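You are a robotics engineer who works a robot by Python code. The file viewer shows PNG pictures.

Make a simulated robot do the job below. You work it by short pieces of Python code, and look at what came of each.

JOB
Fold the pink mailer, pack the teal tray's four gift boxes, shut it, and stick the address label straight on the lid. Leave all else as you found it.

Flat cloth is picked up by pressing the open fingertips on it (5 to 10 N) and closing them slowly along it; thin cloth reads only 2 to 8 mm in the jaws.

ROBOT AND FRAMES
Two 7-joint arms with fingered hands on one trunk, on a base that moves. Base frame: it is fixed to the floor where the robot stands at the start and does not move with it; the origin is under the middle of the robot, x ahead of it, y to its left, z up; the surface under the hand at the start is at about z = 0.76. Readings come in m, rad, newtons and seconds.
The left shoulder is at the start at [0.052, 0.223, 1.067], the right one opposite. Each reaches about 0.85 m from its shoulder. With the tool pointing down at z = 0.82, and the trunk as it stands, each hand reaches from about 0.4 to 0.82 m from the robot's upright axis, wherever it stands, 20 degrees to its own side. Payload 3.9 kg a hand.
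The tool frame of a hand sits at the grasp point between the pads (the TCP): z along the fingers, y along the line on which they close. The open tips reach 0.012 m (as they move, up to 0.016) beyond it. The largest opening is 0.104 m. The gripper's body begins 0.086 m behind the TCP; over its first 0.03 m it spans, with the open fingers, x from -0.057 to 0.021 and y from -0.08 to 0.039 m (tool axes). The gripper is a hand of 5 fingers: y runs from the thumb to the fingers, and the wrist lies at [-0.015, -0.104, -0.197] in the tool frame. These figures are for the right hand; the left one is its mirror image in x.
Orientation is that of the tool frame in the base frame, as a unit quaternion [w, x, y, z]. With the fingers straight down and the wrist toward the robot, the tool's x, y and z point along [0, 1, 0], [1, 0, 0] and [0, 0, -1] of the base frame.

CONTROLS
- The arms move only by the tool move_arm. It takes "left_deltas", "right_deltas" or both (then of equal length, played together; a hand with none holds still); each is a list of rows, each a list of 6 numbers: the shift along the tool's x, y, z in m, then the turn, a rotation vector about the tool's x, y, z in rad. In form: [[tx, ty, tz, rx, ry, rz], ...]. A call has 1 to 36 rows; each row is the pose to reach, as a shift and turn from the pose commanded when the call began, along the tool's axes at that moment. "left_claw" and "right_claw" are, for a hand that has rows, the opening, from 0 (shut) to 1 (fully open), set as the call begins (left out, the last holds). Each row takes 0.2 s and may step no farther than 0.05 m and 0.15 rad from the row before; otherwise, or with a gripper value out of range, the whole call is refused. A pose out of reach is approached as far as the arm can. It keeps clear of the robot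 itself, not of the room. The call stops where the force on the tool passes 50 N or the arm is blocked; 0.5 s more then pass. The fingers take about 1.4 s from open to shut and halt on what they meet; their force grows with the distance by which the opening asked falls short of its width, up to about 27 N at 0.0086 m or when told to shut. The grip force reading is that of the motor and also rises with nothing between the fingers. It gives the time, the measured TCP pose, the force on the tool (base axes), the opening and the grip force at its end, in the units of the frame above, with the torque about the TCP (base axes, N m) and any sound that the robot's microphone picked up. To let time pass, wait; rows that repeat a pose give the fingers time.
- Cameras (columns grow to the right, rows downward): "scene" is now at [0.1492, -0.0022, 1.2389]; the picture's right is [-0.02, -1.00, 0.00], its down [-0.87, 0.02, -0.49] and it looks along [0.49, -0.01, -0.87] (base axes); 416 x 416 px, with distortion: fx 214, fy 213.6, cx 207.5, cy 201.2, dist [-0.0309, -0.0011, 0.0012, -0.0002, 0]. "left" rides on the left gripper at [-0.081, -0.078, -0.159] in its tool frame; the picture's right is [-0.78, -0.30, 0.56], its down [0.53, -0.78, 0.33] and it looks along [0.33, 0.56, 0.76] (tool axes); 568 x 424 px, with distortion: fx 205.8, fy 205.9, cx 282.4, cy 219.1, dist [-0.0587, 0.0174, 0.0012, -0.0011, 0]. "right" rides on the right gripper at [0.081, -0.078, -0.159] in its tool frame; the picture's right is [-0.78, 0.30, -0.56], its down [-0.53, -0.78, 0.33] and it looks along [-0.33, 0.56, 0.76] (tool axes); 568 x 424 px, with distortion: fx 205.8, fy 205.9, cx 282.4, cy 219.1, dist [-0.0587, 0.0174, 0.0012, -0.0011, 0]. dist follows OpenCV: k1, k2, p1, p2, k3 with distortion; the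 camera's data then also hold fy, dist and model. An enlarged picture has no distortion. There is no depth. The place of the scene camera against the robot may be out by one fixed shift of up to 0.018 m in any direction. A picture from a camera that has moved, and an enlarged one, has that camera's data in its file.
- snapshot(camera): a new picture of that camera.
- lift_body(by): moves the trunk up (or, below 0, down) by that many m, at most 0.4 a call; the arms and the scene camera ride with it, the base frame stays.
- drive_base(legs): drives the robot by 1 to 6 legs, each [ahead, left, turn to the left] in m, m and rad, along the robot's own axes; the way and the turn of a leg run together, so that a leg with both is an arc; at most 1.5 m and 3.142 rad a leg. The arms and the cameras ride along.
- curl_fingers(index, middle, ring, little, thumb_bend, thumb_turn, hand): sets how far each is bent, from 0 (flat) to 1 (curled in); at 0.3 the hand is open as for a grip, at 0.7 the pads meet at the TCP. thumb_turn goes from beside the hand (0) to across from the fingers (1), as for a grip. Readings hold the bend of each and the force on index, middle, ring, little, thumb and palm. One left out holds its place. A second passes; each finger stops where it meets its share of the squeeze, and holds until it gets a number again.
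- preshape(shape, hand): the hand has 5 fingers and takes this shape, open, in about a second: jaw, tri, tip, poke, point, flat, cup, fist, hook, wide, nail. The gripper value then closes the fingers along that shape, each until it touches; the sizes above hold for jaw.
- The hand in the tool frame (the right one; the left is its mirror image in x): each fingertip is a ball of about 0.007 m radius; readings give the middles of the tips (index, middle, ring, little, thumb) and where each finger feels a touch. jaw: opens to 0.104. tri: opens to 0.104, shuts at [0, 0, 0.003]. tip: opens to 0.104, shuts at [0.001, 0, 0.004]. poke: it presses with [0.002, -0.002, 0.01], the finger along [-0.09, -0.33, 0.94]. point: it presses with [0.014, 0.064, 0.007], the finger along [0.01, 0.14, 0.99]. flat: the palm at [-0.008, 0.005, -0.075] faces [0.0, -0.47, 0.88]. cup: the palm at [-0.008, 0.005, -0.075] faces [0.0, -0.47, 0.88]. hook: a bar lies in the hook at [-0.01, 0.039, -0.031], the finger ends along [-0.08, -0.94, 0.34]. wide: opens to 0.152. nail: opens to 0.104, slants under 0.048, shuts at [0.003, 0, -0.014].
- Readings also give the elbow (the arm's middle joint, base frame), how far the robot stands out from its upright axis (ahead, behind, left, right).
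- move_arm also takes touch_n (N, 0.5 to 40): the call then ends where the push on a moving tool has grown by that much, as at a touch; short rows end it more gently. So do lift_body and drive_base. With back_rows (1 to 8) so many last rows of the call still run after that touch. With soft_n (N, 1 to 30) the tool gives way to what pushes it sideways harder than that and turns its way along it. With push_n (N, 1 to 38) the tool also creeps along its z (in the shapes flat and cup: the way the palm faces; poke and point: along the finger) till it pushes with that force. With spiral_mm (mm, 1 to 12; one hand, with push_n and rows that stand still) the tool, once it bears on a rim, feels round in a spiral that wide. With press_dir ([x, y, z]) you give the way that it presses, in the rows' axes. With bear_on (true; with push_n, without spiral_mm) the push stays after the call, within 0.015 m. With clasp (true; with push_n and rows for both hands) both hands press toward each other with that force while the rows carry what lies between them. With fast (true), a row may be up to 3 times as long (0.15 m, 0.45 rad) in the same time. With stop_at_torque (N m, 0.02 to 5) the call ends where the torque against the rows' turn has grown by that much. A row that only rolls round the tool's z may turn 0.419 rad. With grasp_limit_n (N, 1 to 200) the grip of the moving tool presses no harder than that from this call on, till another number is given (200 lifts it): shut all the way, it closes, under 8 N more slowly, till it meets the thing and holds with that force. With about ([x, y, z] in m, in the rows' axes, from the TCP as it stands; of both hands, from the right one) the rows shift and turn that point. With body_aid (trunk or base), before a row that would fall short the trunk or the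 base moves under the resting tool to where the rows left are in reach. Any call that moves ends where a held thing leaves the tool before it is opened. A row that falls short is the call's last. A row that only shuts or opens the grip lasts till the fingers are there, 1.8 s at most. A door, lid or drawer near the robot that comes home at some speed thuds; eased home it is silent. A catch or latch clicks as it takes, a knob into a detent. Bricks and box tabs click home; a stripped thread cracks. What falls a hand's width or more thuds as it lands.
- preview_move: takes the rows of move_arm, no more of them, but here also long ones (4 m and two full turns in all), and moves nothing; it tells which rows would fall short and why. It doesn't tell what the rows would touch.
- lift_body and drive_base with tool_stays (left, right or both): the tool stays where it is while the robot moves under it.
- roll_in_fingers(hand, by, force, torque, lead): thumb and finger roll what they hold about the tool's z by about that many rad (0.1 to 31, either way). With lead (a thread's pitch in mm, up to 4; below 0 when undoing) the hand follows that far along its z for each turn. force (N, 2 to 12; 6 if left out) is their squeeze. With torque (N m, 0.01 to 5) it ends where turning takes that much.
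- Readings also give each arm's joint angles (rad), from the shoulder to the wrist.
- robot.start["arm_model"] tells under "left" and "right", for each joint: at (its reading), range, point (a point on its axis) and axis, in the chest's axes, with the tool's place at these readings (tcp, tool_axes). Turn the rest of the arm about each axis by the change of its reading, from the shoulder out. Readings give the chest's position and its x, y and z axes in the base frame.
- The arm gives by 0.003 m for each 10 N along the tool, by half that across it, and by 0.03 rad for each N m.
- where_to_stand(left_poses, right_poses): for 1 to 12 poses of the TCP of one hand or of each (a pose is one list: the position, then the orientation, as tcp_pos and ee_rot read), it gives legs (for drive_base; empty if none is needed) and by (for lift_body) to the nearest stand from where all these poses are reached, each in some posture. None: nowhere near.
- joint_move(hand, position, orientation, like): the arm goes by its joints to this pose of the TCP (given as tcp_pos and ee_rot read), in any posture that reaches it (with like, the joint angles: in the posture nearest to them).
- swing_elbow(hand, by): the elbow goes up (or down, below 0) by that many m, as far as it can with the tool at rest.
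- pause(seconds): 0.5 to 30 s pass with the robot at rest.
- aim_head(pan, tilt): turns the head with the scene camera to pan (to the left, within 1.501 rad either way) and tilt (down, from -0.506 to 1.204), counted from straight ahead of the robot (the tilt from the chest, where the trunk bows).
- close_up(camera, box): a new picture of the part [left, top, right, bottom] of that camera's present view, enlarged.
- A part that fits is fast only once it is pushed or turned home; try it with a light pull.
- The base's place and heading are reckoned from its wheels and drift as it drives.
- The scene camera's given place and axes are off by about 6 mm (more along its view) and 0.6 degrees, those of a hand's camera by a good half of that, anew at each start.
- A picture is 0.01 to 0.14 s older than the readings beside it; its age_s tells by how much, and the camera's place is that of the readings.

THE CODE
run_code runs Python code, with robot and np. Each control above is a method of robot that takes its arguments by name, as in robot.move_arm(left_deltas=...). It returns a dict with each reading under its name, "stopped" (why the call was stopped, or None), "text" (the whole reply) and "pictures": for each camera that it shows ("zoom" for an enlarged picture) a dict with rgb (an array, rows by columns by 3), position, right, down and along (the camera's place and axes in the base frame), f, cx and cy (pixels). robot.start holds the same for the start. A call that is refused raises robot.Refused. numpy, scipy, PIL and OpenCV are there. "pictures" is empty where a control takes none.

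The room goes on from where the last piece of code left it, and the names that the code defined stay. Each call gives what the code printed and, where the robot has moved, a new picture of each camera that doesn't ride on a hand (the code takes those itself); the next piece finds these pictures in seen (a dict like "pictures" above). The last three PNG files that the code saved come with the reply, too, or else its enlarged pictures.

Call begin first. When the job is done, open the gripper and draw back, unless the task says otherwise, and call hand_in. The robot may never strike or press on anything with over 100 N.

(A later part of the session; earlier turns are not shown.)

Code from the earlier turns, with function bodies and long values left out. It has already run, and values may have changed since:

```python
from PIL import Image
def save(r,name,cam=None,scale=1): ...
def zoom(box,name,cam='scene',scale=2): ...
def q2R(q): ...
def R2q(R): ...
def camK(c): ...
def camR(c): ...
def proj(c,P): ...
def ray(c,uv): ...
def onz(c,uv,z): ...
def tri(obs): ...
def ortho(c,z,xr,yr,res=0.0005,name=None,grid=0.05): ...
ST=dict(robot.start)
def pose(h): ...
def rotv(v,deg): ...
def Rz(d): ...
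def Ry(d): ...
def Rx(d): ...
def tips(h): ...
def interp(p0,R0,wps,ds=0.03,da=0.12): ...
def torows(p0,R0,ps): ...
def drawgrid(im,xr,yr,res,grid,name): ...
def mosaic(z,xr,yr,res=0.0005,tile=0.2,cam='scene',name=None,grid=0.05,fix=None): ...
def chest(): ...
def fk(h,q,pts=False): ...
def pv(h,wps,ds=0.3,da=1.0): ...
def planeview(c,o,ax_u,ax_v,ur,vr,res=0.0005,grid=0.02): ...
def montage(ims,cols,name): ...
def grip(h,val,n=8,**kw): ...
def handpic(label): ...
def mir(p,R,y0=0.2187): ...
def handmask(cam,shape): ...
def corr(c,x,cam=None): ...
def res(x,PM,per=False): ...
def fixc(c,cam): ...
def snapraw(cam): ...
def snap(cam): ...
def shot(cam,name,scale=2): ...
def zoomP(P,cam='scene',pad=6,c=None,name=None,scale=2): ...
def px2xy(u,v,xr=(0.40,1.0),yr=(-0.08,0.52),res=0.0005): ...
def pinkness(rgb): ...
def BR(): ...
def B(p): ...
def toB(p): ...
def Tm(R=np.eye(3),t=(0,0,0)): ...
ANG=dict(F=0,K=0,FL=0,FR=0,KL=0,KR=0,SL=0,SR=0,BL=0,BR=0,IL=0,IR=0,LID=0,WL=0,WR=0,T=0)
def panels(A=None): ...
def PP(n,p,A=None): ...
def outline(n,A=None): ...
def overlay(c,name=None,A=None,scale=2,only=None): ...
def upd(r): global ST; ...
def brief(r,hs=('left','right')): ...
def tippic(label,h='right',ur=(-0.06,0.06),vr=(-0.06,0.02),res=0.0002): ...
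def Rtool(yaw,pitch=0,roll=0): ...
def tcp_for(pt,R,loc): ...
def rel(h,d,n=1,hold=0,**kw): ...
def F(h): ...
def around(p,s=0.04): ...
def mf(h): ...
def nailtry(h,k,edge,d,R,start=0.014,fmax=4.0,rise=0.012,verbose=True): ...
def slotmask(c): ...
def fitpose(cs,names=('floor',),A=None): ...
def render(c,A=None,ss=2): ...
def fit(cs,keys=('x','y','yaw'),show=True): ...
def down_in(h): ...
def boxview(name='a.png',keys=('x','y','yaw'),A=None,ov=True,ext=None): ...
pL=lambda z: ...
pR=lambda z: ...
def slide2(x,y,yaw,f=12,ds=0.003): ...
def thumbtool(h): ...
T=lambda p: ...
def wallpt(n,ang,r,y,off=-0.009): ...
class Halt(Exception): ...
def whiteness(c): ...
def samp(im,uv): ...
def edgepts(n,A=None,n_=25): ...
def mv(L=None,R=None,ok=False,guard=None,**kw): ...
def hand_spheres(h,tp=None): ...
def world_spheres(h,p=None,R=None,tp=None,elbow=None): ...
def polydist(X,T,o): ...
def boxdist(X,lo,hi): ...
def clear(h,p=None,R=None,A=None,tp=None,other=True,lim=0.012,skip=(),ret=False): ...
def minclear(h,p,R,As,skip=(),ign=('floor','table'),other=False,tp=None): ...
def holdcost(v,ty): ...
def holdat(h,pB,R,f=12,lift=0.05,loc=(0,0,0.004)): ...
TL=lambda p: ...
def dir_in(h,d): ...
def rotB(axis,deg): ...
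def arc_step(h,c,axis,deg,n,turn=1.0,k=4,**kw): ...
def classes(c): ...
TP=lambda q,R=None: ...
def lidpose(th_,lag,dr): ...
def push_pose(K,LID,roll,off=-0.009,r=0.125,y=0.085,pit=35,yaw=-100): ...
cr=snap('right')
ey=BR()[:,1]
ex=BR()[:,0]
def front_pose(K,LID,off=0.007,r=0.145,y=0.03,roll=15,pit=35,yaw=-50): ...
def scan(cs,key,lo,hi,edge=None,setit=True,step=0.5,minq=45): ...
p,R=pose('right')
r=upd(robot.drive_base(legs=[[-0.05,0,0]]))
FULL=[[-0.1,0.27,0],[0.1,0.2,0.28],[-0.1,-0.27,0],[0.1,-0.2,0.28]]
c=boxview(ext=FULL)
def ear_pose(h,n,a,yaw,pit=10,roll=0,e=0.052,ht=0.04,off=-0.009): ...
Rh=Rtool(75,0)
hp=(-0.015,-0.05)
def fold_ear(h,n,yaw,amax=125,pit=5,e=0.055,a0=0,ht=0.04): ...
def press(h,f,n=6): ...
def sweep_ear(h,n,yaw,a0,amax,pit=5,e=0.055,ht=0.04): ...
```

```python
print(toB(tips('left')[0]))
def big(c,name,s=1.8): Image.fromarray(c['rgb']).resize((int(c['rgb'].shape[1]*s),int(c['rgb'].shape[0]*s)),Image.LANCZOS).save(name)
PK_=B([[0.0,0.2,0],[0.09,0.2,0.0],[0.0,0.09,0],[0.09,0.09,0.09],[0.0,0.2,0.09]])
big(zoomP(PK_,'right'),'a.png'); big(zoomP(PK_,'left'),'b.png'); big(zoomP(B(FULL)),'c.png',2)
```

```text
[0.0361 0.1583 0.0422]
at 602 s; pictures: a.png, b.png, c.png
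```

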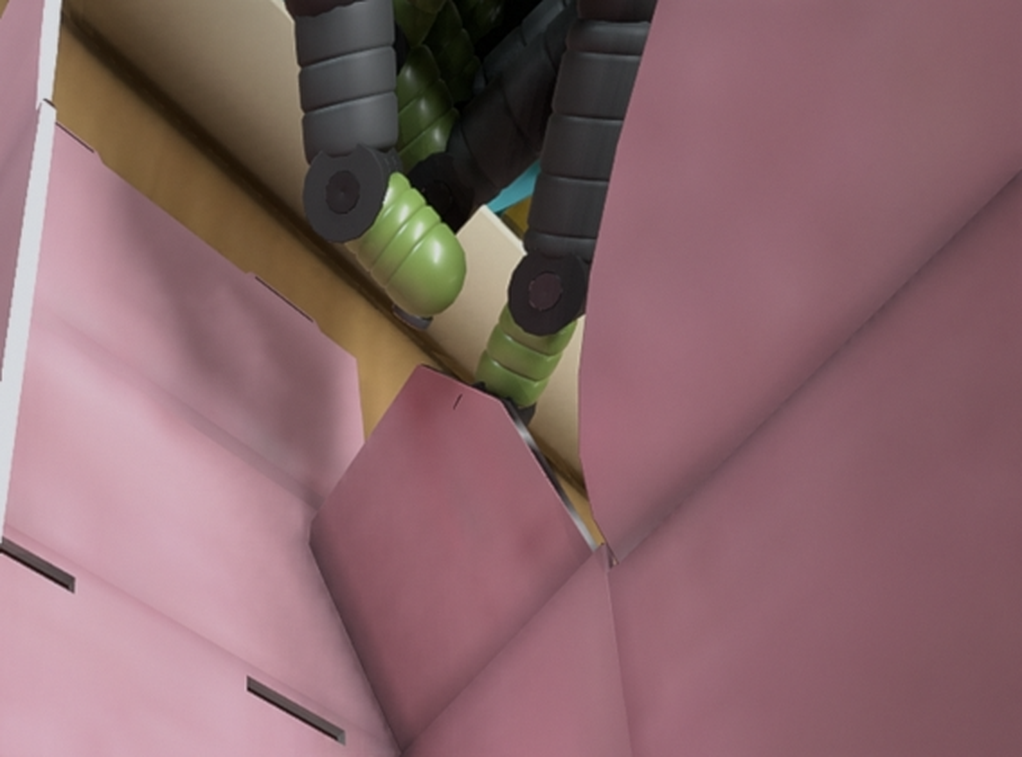

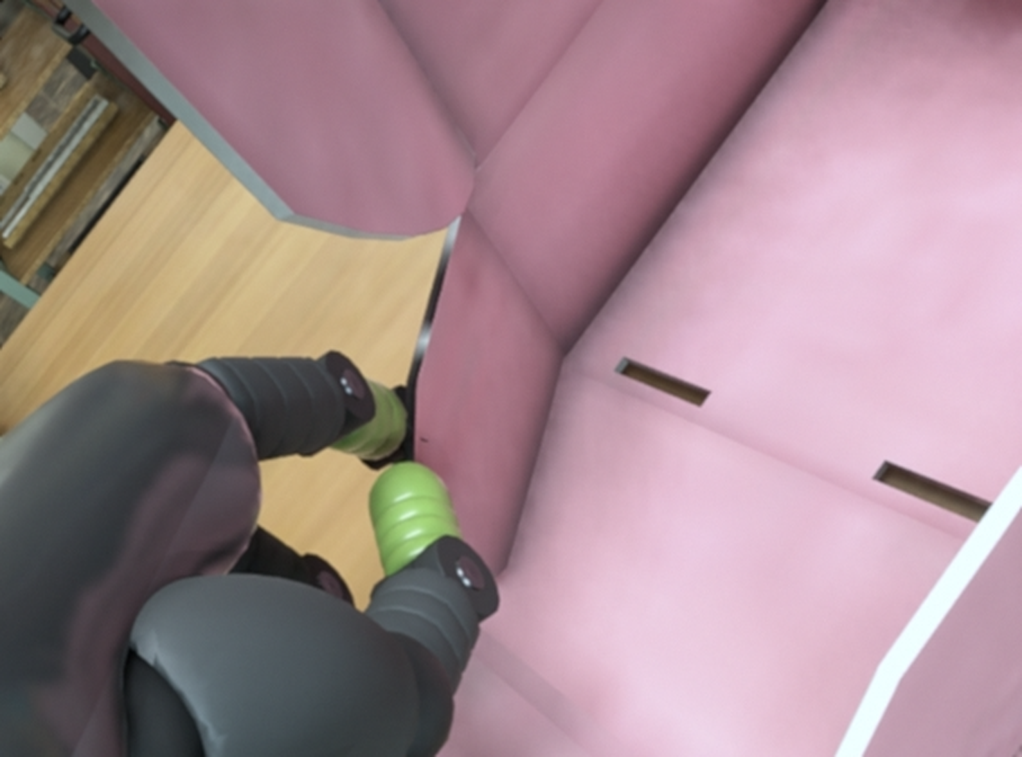

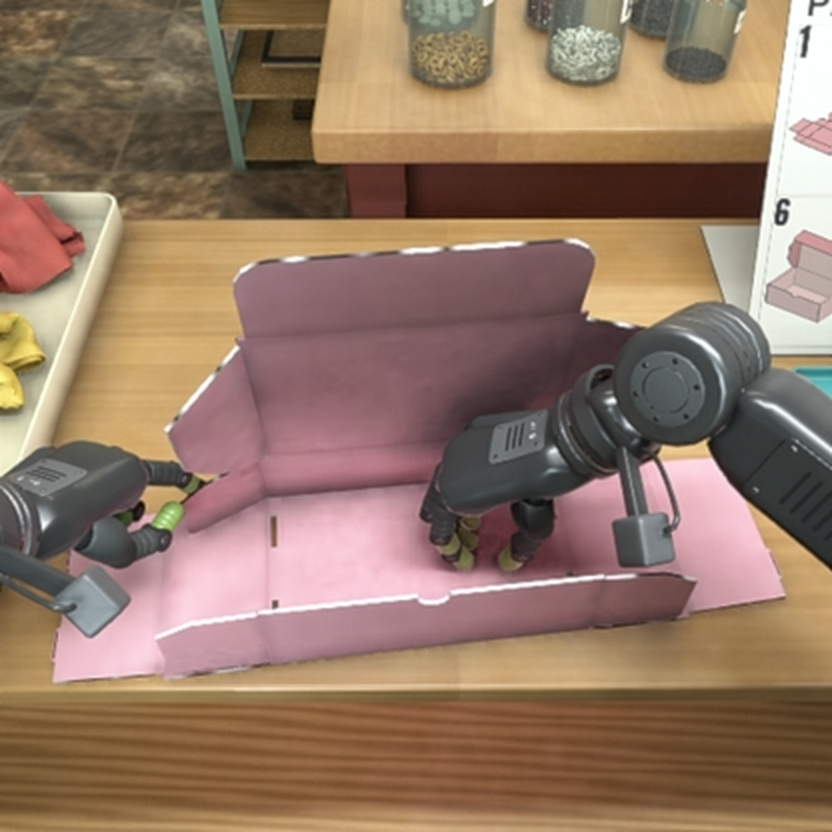

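```python
rel('left',ex*0.03+ey*0.012,5,hold=1); rel('left',ey*0.03+[0,0,0.01],4); rel('left',[0,0,0.06],4)
p,R=pose('right'); mv(R=(p+[0,0,0.025],R),ds=0.01)
ANG.update(K=95,LID=-3,KL=5)
c=zoomP(B(FULL)); fit(c,('x','y','yaw','K','LID')); scan([c,snap('right')],'KL',-10,60); overlay(c,'a.png'); overlay(snap('right'),'b.png',scale=1.6)
```

```text
right [0.5173 0.2051 0.7911] F [-0.5, 0.0, -0.2] w 0.0164 ff [0.0, 0.0, 0.1, 0.1, 0.0, 0.1]
fit {'x': 0.5244, 'y': 0.2528, 'yaw': 7.1566, 'K': 96.8834, 'LID': -3.6437} cost 218
KL [(10.0, 16), (13.5, 12)]
at 608 s; pictures: scene, a.png, b.png
```

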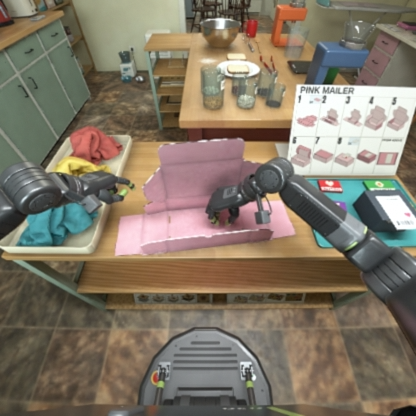

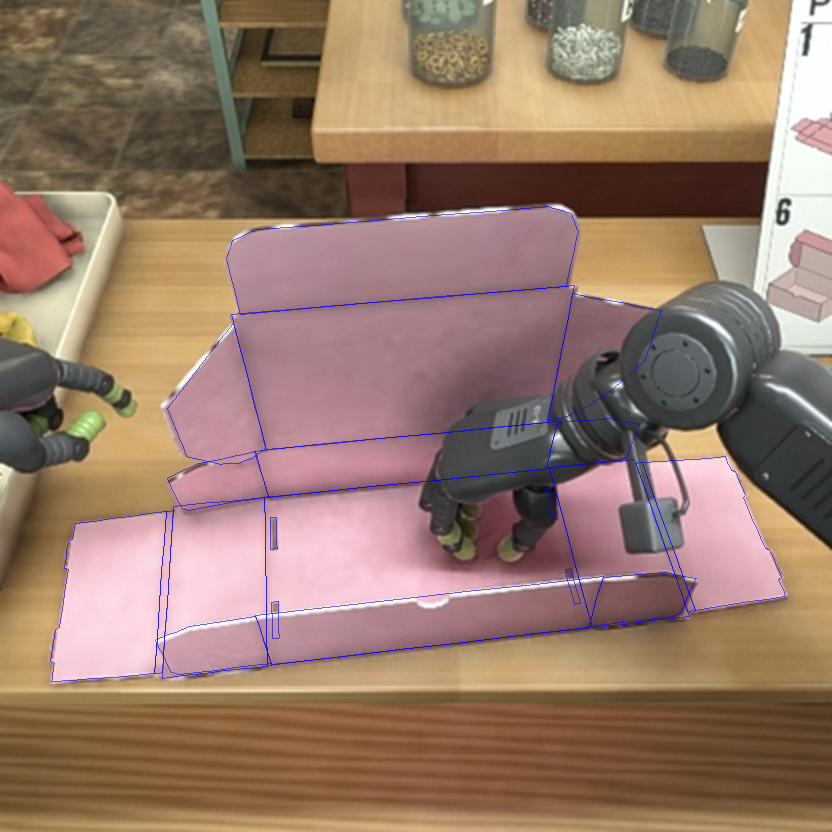

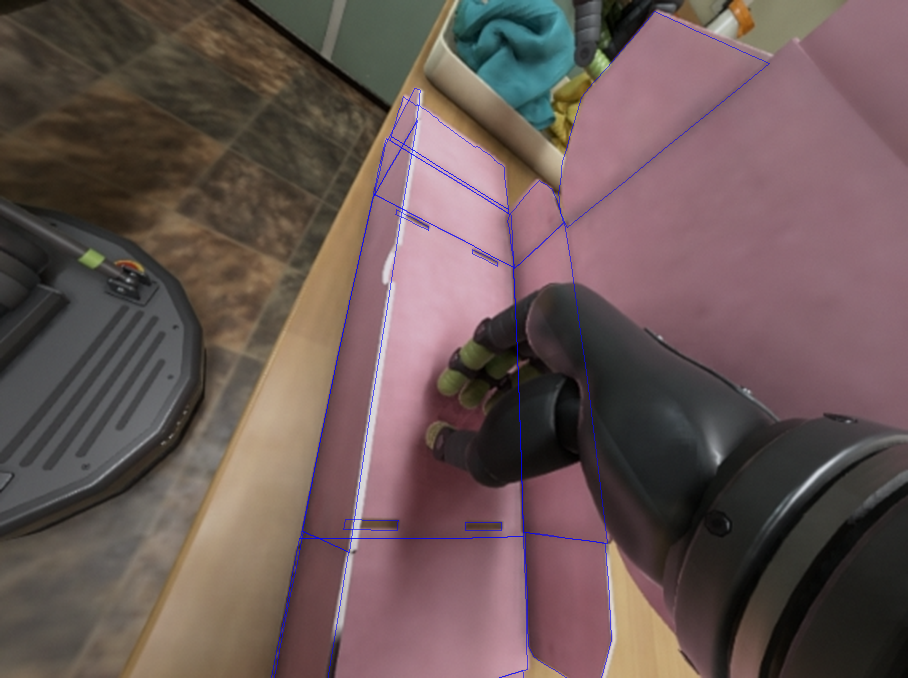

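```python
ANG['KL']=8; grip('right',0.5,5)
def hold_roll(h,pB,yaw,r0,r1,f=20,lift=0.03):
    key='L' if h=='left' else 'R'; loc=np.array([0,0,0.010])
    R0=rotB([0,-1,0],r0)@Rtool(yaw); R1=rotB([0,-1,0],r1)@Rtool(yaw)
    holdat(h,pB,R0,f=f,lift=lift)
    p,R=pose(h); piv=p+R@loc; dR=R1@R0.T
    mv(**{key:(piv-dR@R@loc,dR@R)},da=0.03,push_n=f,press_dir=down_in(h),quiet=True); press(h,f)
hold_roll('right',(0.024,-0.04),88,12,0)
c=zoomP(B(FULL)); ANG.update(K=88,LID=-5); fit(c,('x','y','yaw','K','LID')); overlay(c,'a.png'); cr=snap('right'); overlay(cr,'b.png',scale=1.6); scan([cr,c],'K',75,100,edge='KR',setit=False)
```

```text
right [0.5523 0.2167 0.7757] F [-0.8, -2.6, 20.8] w 0.0518 ff [15.9, 0.1, 0.0, 0.1, 4.6, 0.1]
  right [0.5557 0.2174 0.7749] F [-1.0, -3.6, 20.7] w 0.0521 ff [10.9, 1.0, 0.0, 0.4, 9.1, 0.1]
fit {'x': 0.5281, 'y': 0.2545, 'yaw': 7.5918, 'K': 83.9389, 'LID': -6.0318} cost 208
K [(83.5, 87), (84.2, 11)]
at 619 s; pictures: scene, a.png, b.png
```

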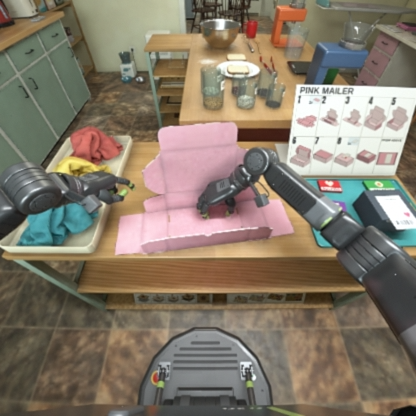

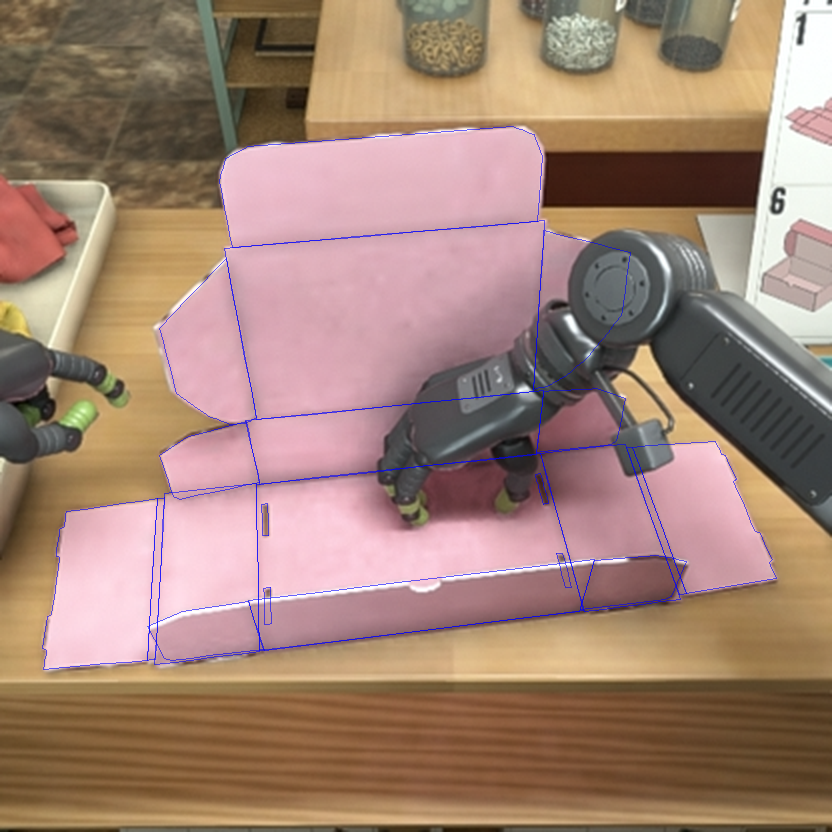

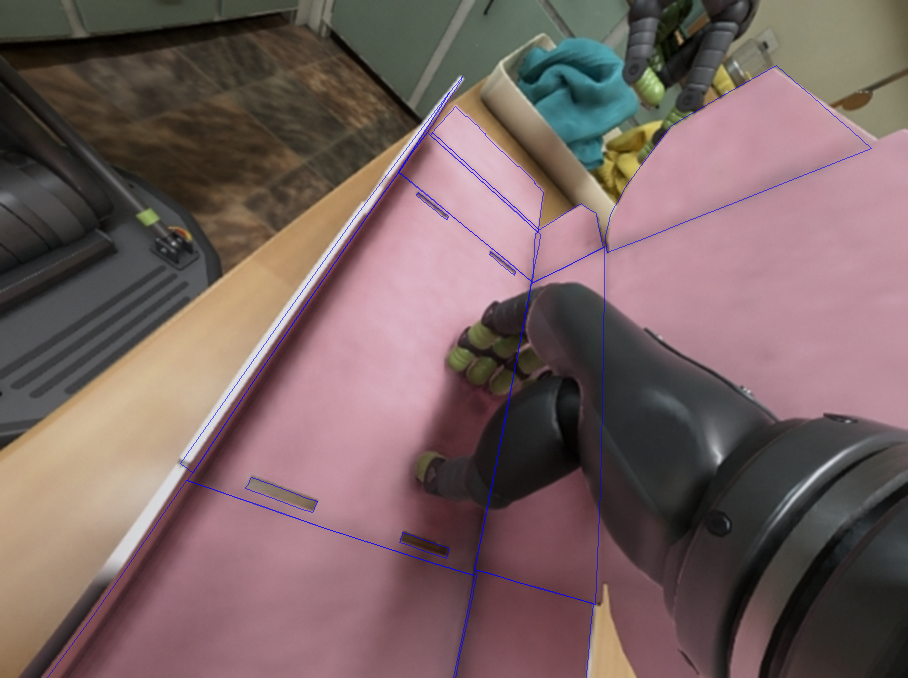

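```python
def ear_approach(h,n,yaw,a0,pit=5,e=0.055,ht=0.04):
    key='L' if h=='left' else 'R'; E=lambda a,**k:ear_pose(h,n,a,yaw,pit,**{**dict(e=e,ht=ht),**k})
    for a in np.linspace(a0,125,5):
        o,re=clear(h,*E(a),A={n:a},lim=0.004,skip=('tip0','f0'),ret=True)
        if o: print('close',a,o)
    st=E(a0,off=-0.02); out=E(a0,off=-0.02,e=0.085)
    p,R=pose(h); hi=out[0]+[0,0,0.05]
    mv(**{key:[(np.r_[hi[:2],max(p[2],hi[2])],out[1]),(hi,out[1]),out]},ds=0.02,da=0.1,quiet=True)
    mv(**{key:[st]},ds=0.005,guard=4,quiet=True)
EARV=[[-0.08,0.19,0],[0.08,0.19,0.07],[-0.08,-0.19,0],[0.08,-0.19,0.07]]
ear_approach('left','KL',-28,8,e=0.055,ht=0.036)
sweep_ear('left','KL',-28,8,125,e=0.055,ht=0.036)
c=zoomP(B(EARV)); cr=snap('right'); scan([c,cr,snap('left')],'KL',60,120); overlay(c,'a.png'); overlay(cr,'b.png',scale=1.6)
```

```text
KL 47 [0.4943 0.378  0.42  ] [0.9, 0.0, 0.0, 0.0, 0.1, 0.1]
KL 86 [ 0.3112  0.7454 -0.19  ] [0.7, 0.1, 0.0, 0.0, 0.0, 0.1]
KL 125 [-0.0582  0.9258  0.01  ] [0.9, 0.0, 0.1, 0.1, 0.0, 0.1]
KL [(130.8, 33), (126.0, 57), (128.8, 45)]
KL [(86.8, 44), (82.2, 31), (87.8, 26)]
at 639 s; pictures: scene, a.png, b.png
```

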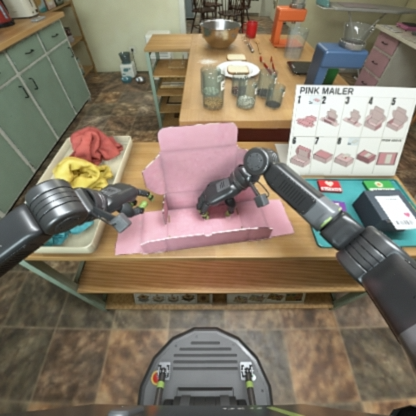

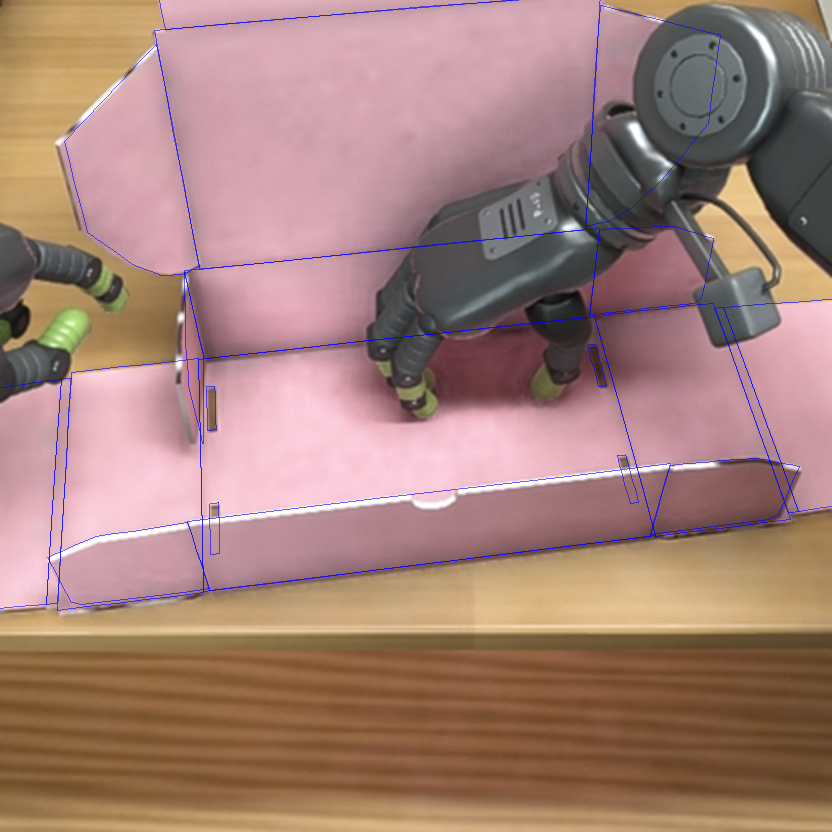

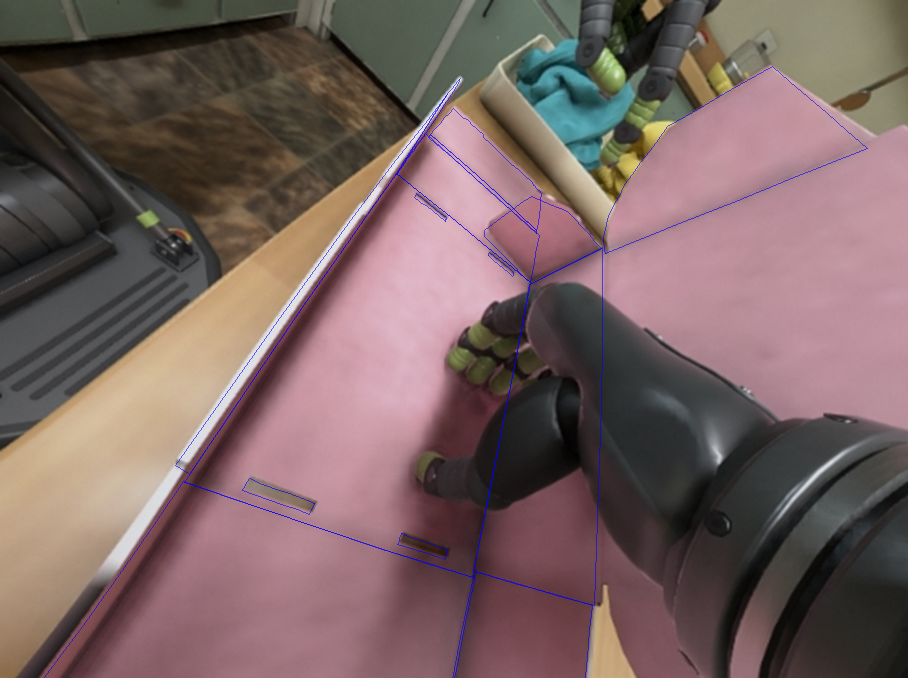

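```python
E=lambda a,**k:ear_pose('left','KL',a,-28,5,**{**dict(e=0.055,ht=0.036),**k})
mv(L=[E(78,off=-0.02)]+[E(a) for a in(88,100,110,120,130)]+[E(a) for a in(115,100,85)]+[E(78,off=-0.02),E(78,off=-0.02,ht=0.1)],ds=0.008,guard=6,quiet=True)
c=zoomP(B(EARV)); scan([c,snap('left')],'KL',60,120,minq=25)
p,R=pose('right'); mv(R=(p+[0,0,0.03]-BR()[:,0]*0.01,R),ds=0.01,quiet=True)
c=zoomP(B(FULL)); fit(c,('x','y','yaw','K','LID'))
Rh=Rtool(90); holdat('right',(-0.05,-0.04),Rh,f=20,lift=0.025)
# roll toward the front wall
def roll_hold(h,deg,f=20):
    key='L' if h=='left' else 'R'; loc=np.array([0,0,0.010]); p,R=pose(h); piv=p+R@loc; dR=rotB([0,-1,0],deg)
    mv(**{key:(piv-dR@R@loc,dR@R)},da=0.03,push_n=f,press_dir=down_in(h),quiet=True); press(h,f)
roll_hold('right',10)
c=zoomP(B(EARV)); fit(c); scan(c,'F',70,100); overlay(c,'a.png'); overlay(snap('left'),'b.png',scale=1.6)
```

```text
KL [(90.8, 44), (92.8, 28)]
fit {'x': 0.5281, 'y': 0.2547, 'yaw': 7.7135, 'K': 85.8182, 'LID': -3.2991} cost 272
  right [0.484  0.2099 0.7735] F [-1.6, -2.8, 20.2] w 0.0512 ff [7.5, 3.8, 0.0, 0.0, 9.1, 0.0]
  right [0.4829 0.2082 0.7765] F [-1.8, -4.2, 22.0] w 0.0518 ff [15.7, 0.0, 0.1, 0.0, 5.7, 0.0]
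fit {'x': 0.5273, 'y': 0.2553, 'yaw': 7.5337} cost 295
F [(85.2, 105)]
at 660 s; pictures: scene, a.png, b.png
```

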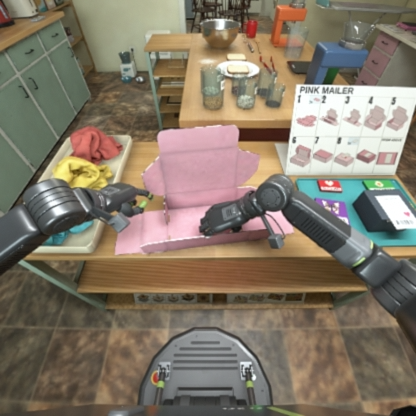

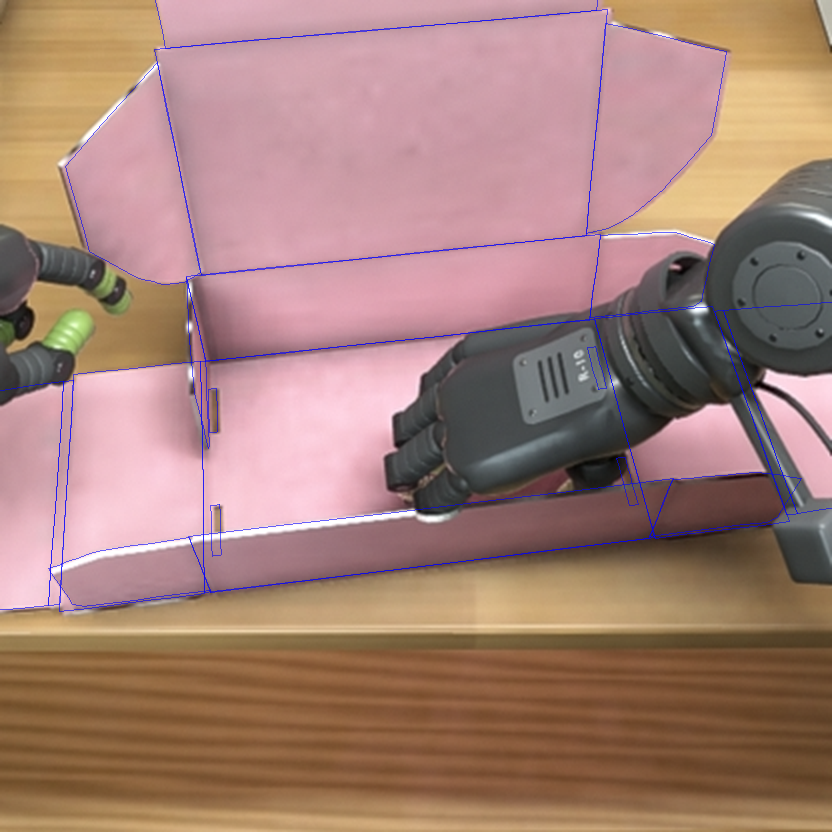

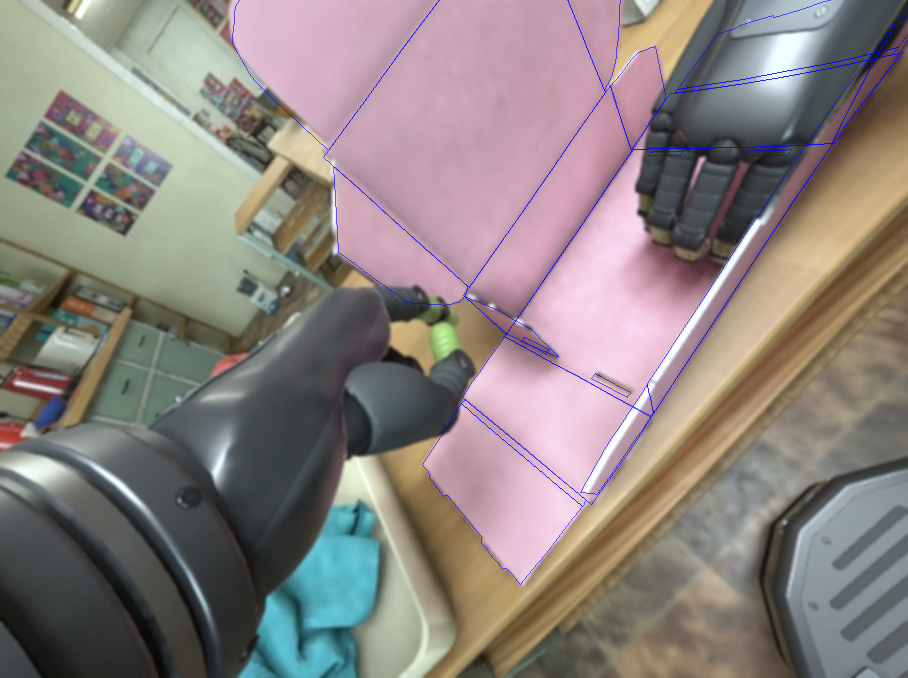

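```python
for yaw in(-60,-70,-80):
    for a in(0,90,110,130):
        print(yaw,a,end=' '); clear('left',*ear_pose('left','FL',a,yaw,0,e=0.054,ht=0.042),A={'FL':a},lim=0.01,skip=('tip0','f0'))
```

```text
-60 0 left reach 0.306 []
-60 90 left reach 0.357 []
-60 110 left reach 0.358 []
-60 130 left reach 0.353 [(7, 'FL', 'th')]
-70 0 left reach 0.332 []
-70 90 left reach 0.384 []
-70 110 left reach 0.383 []
-70 130 left reach 0.379 []
-80 0 left reach 0.359 []
-80 90 left reach 0.411 []
-80 110 left reach 0.411 [(5, 'WL', 'f3')]
-80 130 left reach 0.406 []
at 660 s; pictures: none, as the robot has not moved
```

```python
mv(L=(pose('left')[0]+[0,0.02,0.02],pose('left')[1]),quiet=True)
ear_approach('left','FL',-72,0,pit=0,e=0.054,ht=0.042)
sweep_ear('left','FL',-72,0,130,pit=0,e=0.054,ht=0.042)
c=zoomP(B(EARV)); cr=snap('right'); scan([c,cr,snap('left')],'FL',60,120,minq=25); overlay(c,'a.png'); overlay(cr,'b.png',scale=1.6)
```

```text
FL 37 [-1.1379 -0.0613 -0.17  ] [1.0, 0.0, 0.0, 0.1, 0.0, 0.0]
FL 84 [-0.3012  1.0788 -0.07  ] [0.7, 0.0, 0.0, 0.0, 0.0, 0.1]
FL 130 [0.5042 0.6092 0.06  ] [0.7, 0.1, 0.0, 0.1, 0.0, 0.1]
FL [(135.5, 104), (130.8, 64), (132.2, 116)]
FL [(89.5, 107), (88.0, 29), (93.8, 54)]
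at 680 s; pictures: scene, a.png, b.png
```

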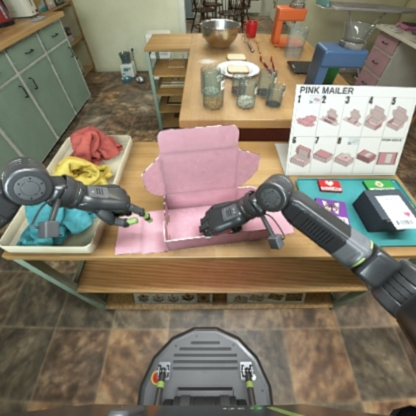

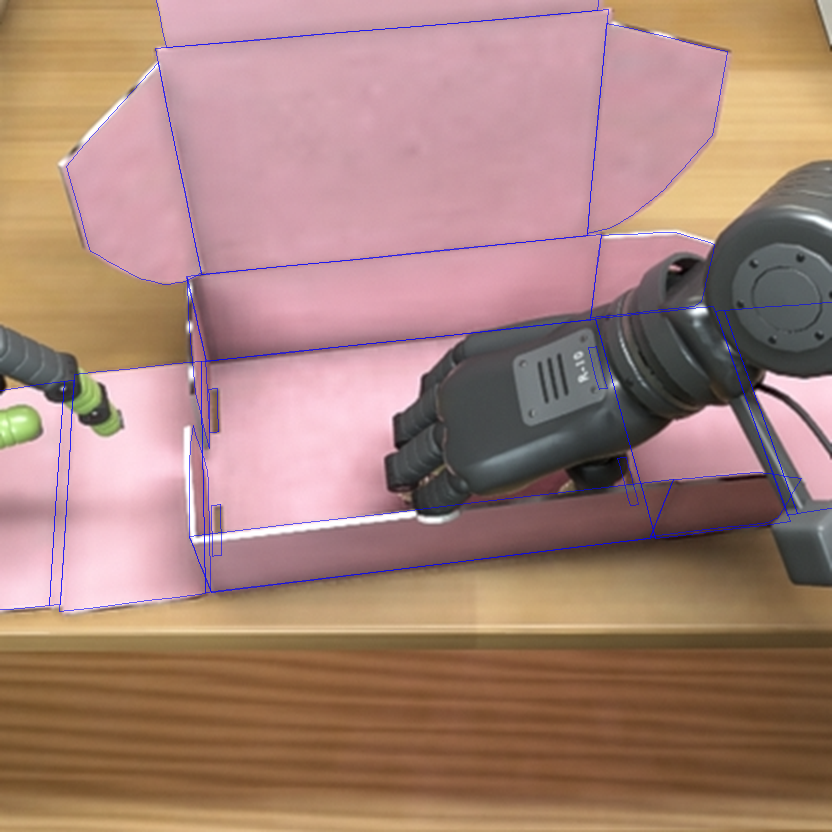

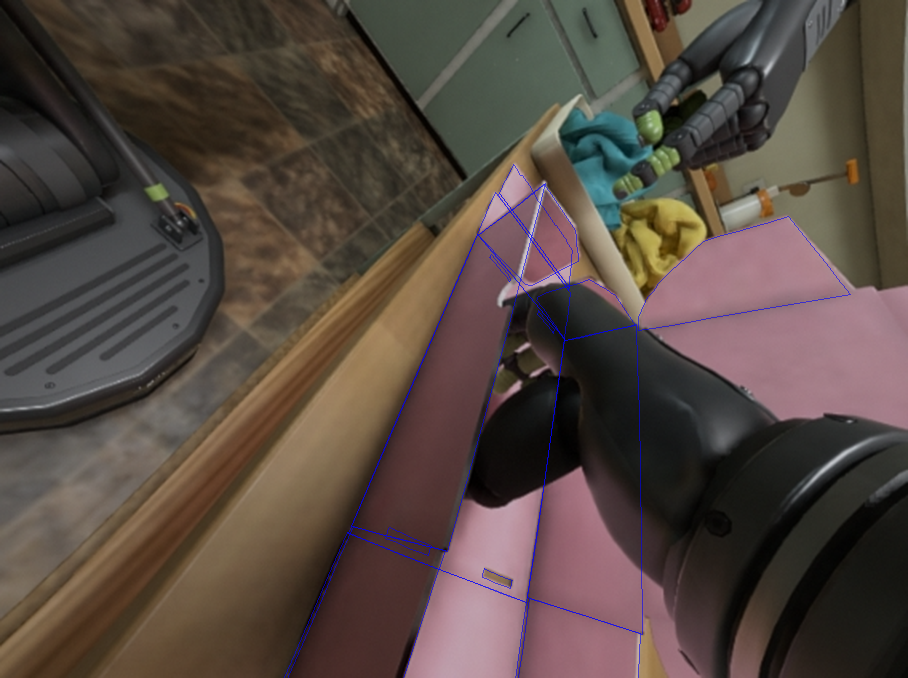

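```python
p,R=pose('right'); mv(R=[(p+[0.006,0,0.03],Rtool(90)),(p+[0.012,0,0.115],Rtool(90))],ds=0.015,quiet=True)
mv(R=(B([-0.04,-0.23,0.12]),Rtool(50)),ds=0.025)
upd(robot.preshape(shape='point',hand='right'))
mv(L=(B([-0.03,0.17,0.13]),Rtool(-50)),ds=0.02,quiet=True)
upd(robot.preshape(shape='jaw',hand='left')); grip('left',0.5,6)
c=zoomP(B(FULL)); fit(c,('x','y','yaw','K','LID')); scan(c,'F',75,100); overlay(c,'a.png')
print(ST['right_fingertips'])
for yaw,tx,ty in((-15,0.025,0.03),(-25,0.02,0.02),(-35,0.02,0.01),(-10,0.028,0.035)):
    R=Rtool(yaw); p=tcp_for(B([tx,ty,0.009]),R,(0,0,0.004)); print(yaw,tx,ty); clear('left',p,R,{'K':86,'LID':-4},other=False,lim=0.012); pv('left',(p,R))
    clear('right',*ear_pose('right','KR',130,28,5,ht=0.036),A={'KR':130,'K':86},other=(p,R),lim=0.02,skip=('tip0','f0'))
clear('right',*ear_pose('right','KR',0,28,5,ht=0.036,off=-0.02),A={'K':86},other=False,lim=0.02)
```

```text
right [0.518  0.0211 0.8816] F [0.5, -0.7, -0.3] w 0.0522 ff [0.0, 0.1, 0.0, 0.0, 0.1, 0.1]
fit {'x': 0.5278, 'y': 0.2549, 'yaw': 7.6559, 'K': 85.1133, 'LID': -2.3036} cost 158
F [(84.8, 82)]
[[0.0145, 0.0636, 0.0009], [-0.0104, -0.0066, -0.0579], [-0.0247, -0.01, -0.0623], [-0.037, -0.0095, -0.067], [0.0174, 0.0317, -0.0272]]
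-15 0.025 0.03
left reach 0.432 [(-9, 'K', 'f1'), (-5, 'LID', 'f1'), (2, 'floor', 'tip1'), (4, 'table', 'tip1')]
left every row is in reach
right reach 0.385 []
-25 0.02 0.02
left reach 0.432 [(-7, 'K', 'f1'), (-2, 'LID', 'f2'), (2, 'floor', 'tip1'), (4, 'table', 'tip1')]
left every row is in reach
right reach 0.385 []
-35 0.02 0.01
left reach 0.439 [(-6, 'K', 'tip3'), (-2, 'LID', 'f2'), (2, 'floor', 'tip1'), (4, 'table', 'tip1')]
left every row is in reach
right reach 0.385 []
-10 0.028 0.035
left reach 0.433 [(-8, 'K', 'f1'), (-8, 'LID', 'f1'), (2, 'floor', 'tip1'), (4, 'table', 'tip1')]
left every row is in reach
right reach 0.385 []
right reach 0.460 [(6, 'KR', 'tip4')]
at 691 s; pictures: scene, a.png
```

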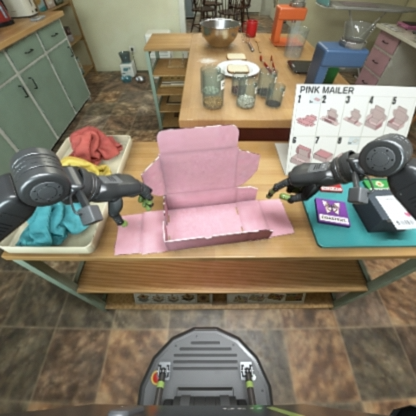

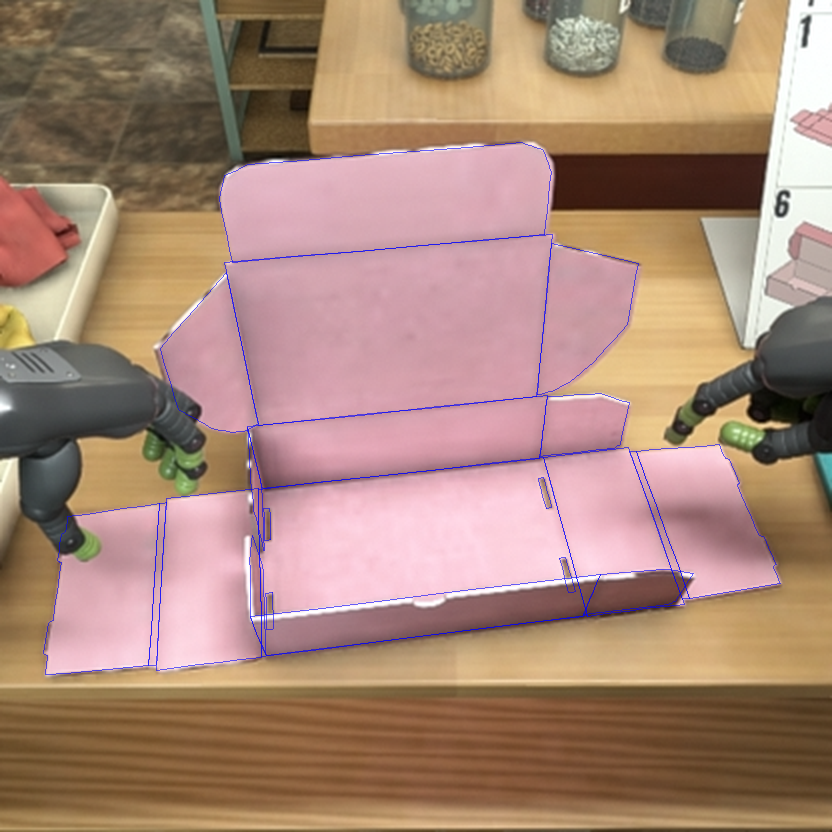

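```python
holdat('left',(0.013,0.02),Rtool(-25),f=18,lift=0.11)
c=zoomP(B(FULL)); fit(c,('x','y','yaw','K','LID'))
ear_approach('right','KR',28,0,e=0.055,ht=0.037)
sweep_ear('right','KR',28,0,130,e=0.055,ht=0.037)
c=zoomP(B(EARV)); cl=snap('left'); scan([c,cl,snap('right')],'KR',60,120,minq=25); overlay(c,'a.png'); overlay(cl,'b.png',scale=1.6)
```

```text
left [0.5388 0.2752 0.7746] F [-1.8, 2.7, 17.9] w 0.0526 ff [1.4, 5.5, 0.3, 0.1, 10.4, 0.0]
fit {'x': 0.5327, 'y': 0.2577, 'yaw': 6.1478, 'K': 85.1284, 'LID': -3.4709} cost 167
KR 37 [ 0.8212 -0.2192  0.2   ] [1.0, 0.0, 0.0, 0.0, 0.0, 0.0]
KR 84 [ 0.3666 -0.9849 -0.07  ] [0.9, 0.0, 0.0, 0.0, 0.0, 0.0]
KR 130 [-0.755  -0.7535  0.33  ] [0.9, 0.1, 0.0, 0.0, 0.1, 0.0]
KR [(131.0, 109), (131.0, 55), (129.5, 163)]
KR [(88.0, 170), (87.8, 171), (88.2, 112)]
at 718 s; pictures: scene, a.png, b.png
```

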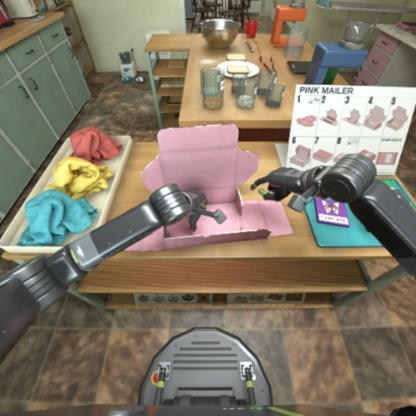

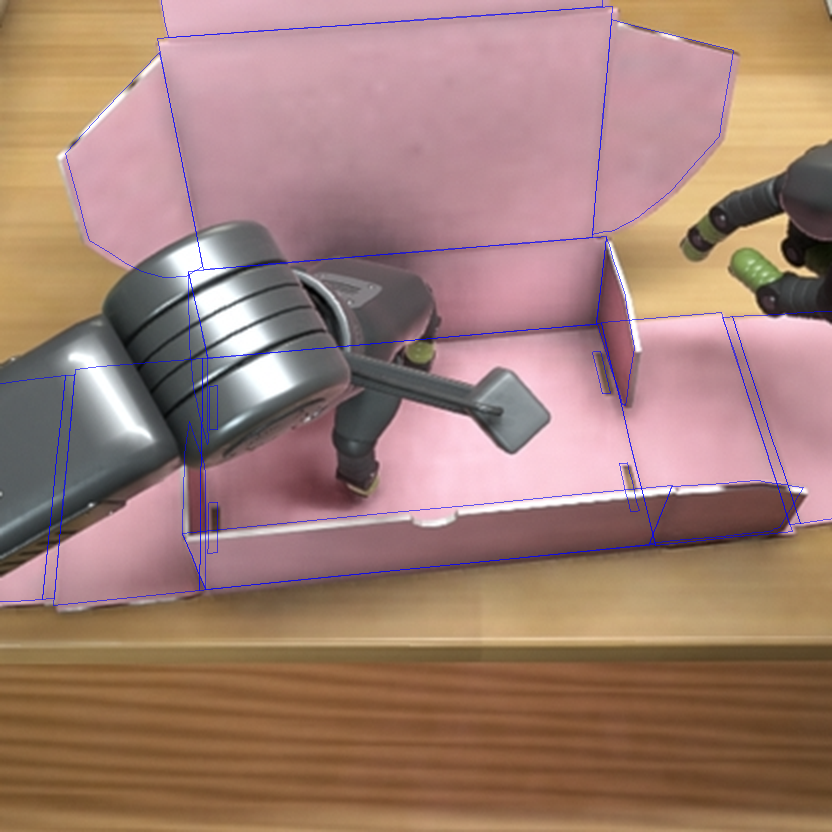

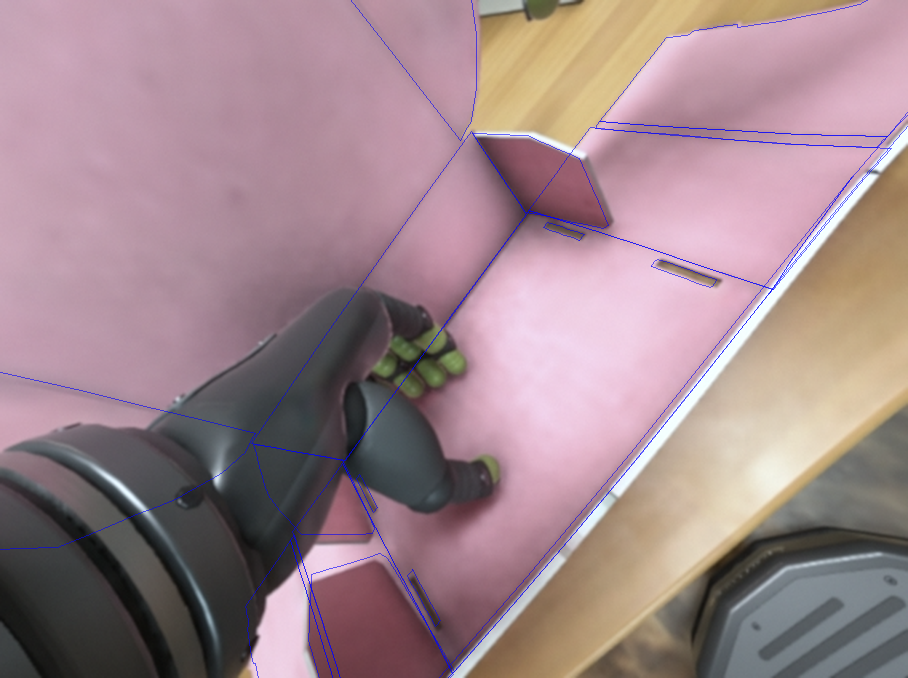

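```python
p,R=pose('left'); mv(L=[(p+[-0.006,0,0.03],R),(B([-0.015,0.02,0.04]),Rtool(-60)),(B([-0.045,0.02,0.04]),Rtool(-88))],ds=0.012,quiet=True)
c=zoomP(B(FULL)); fit(c,('x','y','yaw'))
holdat('left',(-0.05,0.02),Rtool(-90),f=20,lift=0.025); roll_hold('left',10)
c=zoomP(B(EARV)); fit(c); scan(c,'F',70,100)
mv(R=(pose('right')[0]+[0,-0.02,0.02],pose('right')[1]),quiet=True)
ear_approach('right','FR',72,0,pit=0,e=0.054,ht=0.042)
sweep_ear('right','FR',72,0,131,pit=0,e=0.054,ht=0.042)
c=zoomP(B(EARV)); cr=snap('right'); scan([c,cr,snap('left')],'FR',60,120,minq=25); overlay(c,'a.png'); overlay(cr,'b.png',scale=1.6)
```

```text
fit {'x': 0.5318, 'y': 0.257, 'yaw': 6.2443} cost 298
  left [0.4795 0.2711 0.775 ] F [-2.1, 2.9, 18.4] w 0.0521 ff [6.6, 2.3, 0.0, 0.0, 9.2, 0.1]
  left [0.478  0.2702 0.7761] F [-0.5, 1.8, 19.3] w 0.0509 ff [12.3, 0.1, 0.0, 0.0, 8.3, 0.0]
fit {'x': 0.5314, 'y': 0.257, 'yaw': 6.295} cost 365
F [(83.8, 135)]
FR 37 [-0.9826 -0.3343 -0.29  ] [1.0, 0.0, 0.0, 0.1, 0.0, 0.0]
FR 84 [ 0.1918 -0.997   0.02  ] [0.9, 0.0, 0.1, 0.1, 0.0, 0.0]
FR 131 [ 0.0726 -1.0744  0.21  ] [0.9, 0.0, 0.1, 0.1, 0.1, 0.0]
FR [(118.5, 39), (133.2, 68), (129.8, 74)]
FR [(86.2, 69), (98.0, 56), (80.8, 22)]
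at 749 s; pictures: scene, a.png, b.png
```

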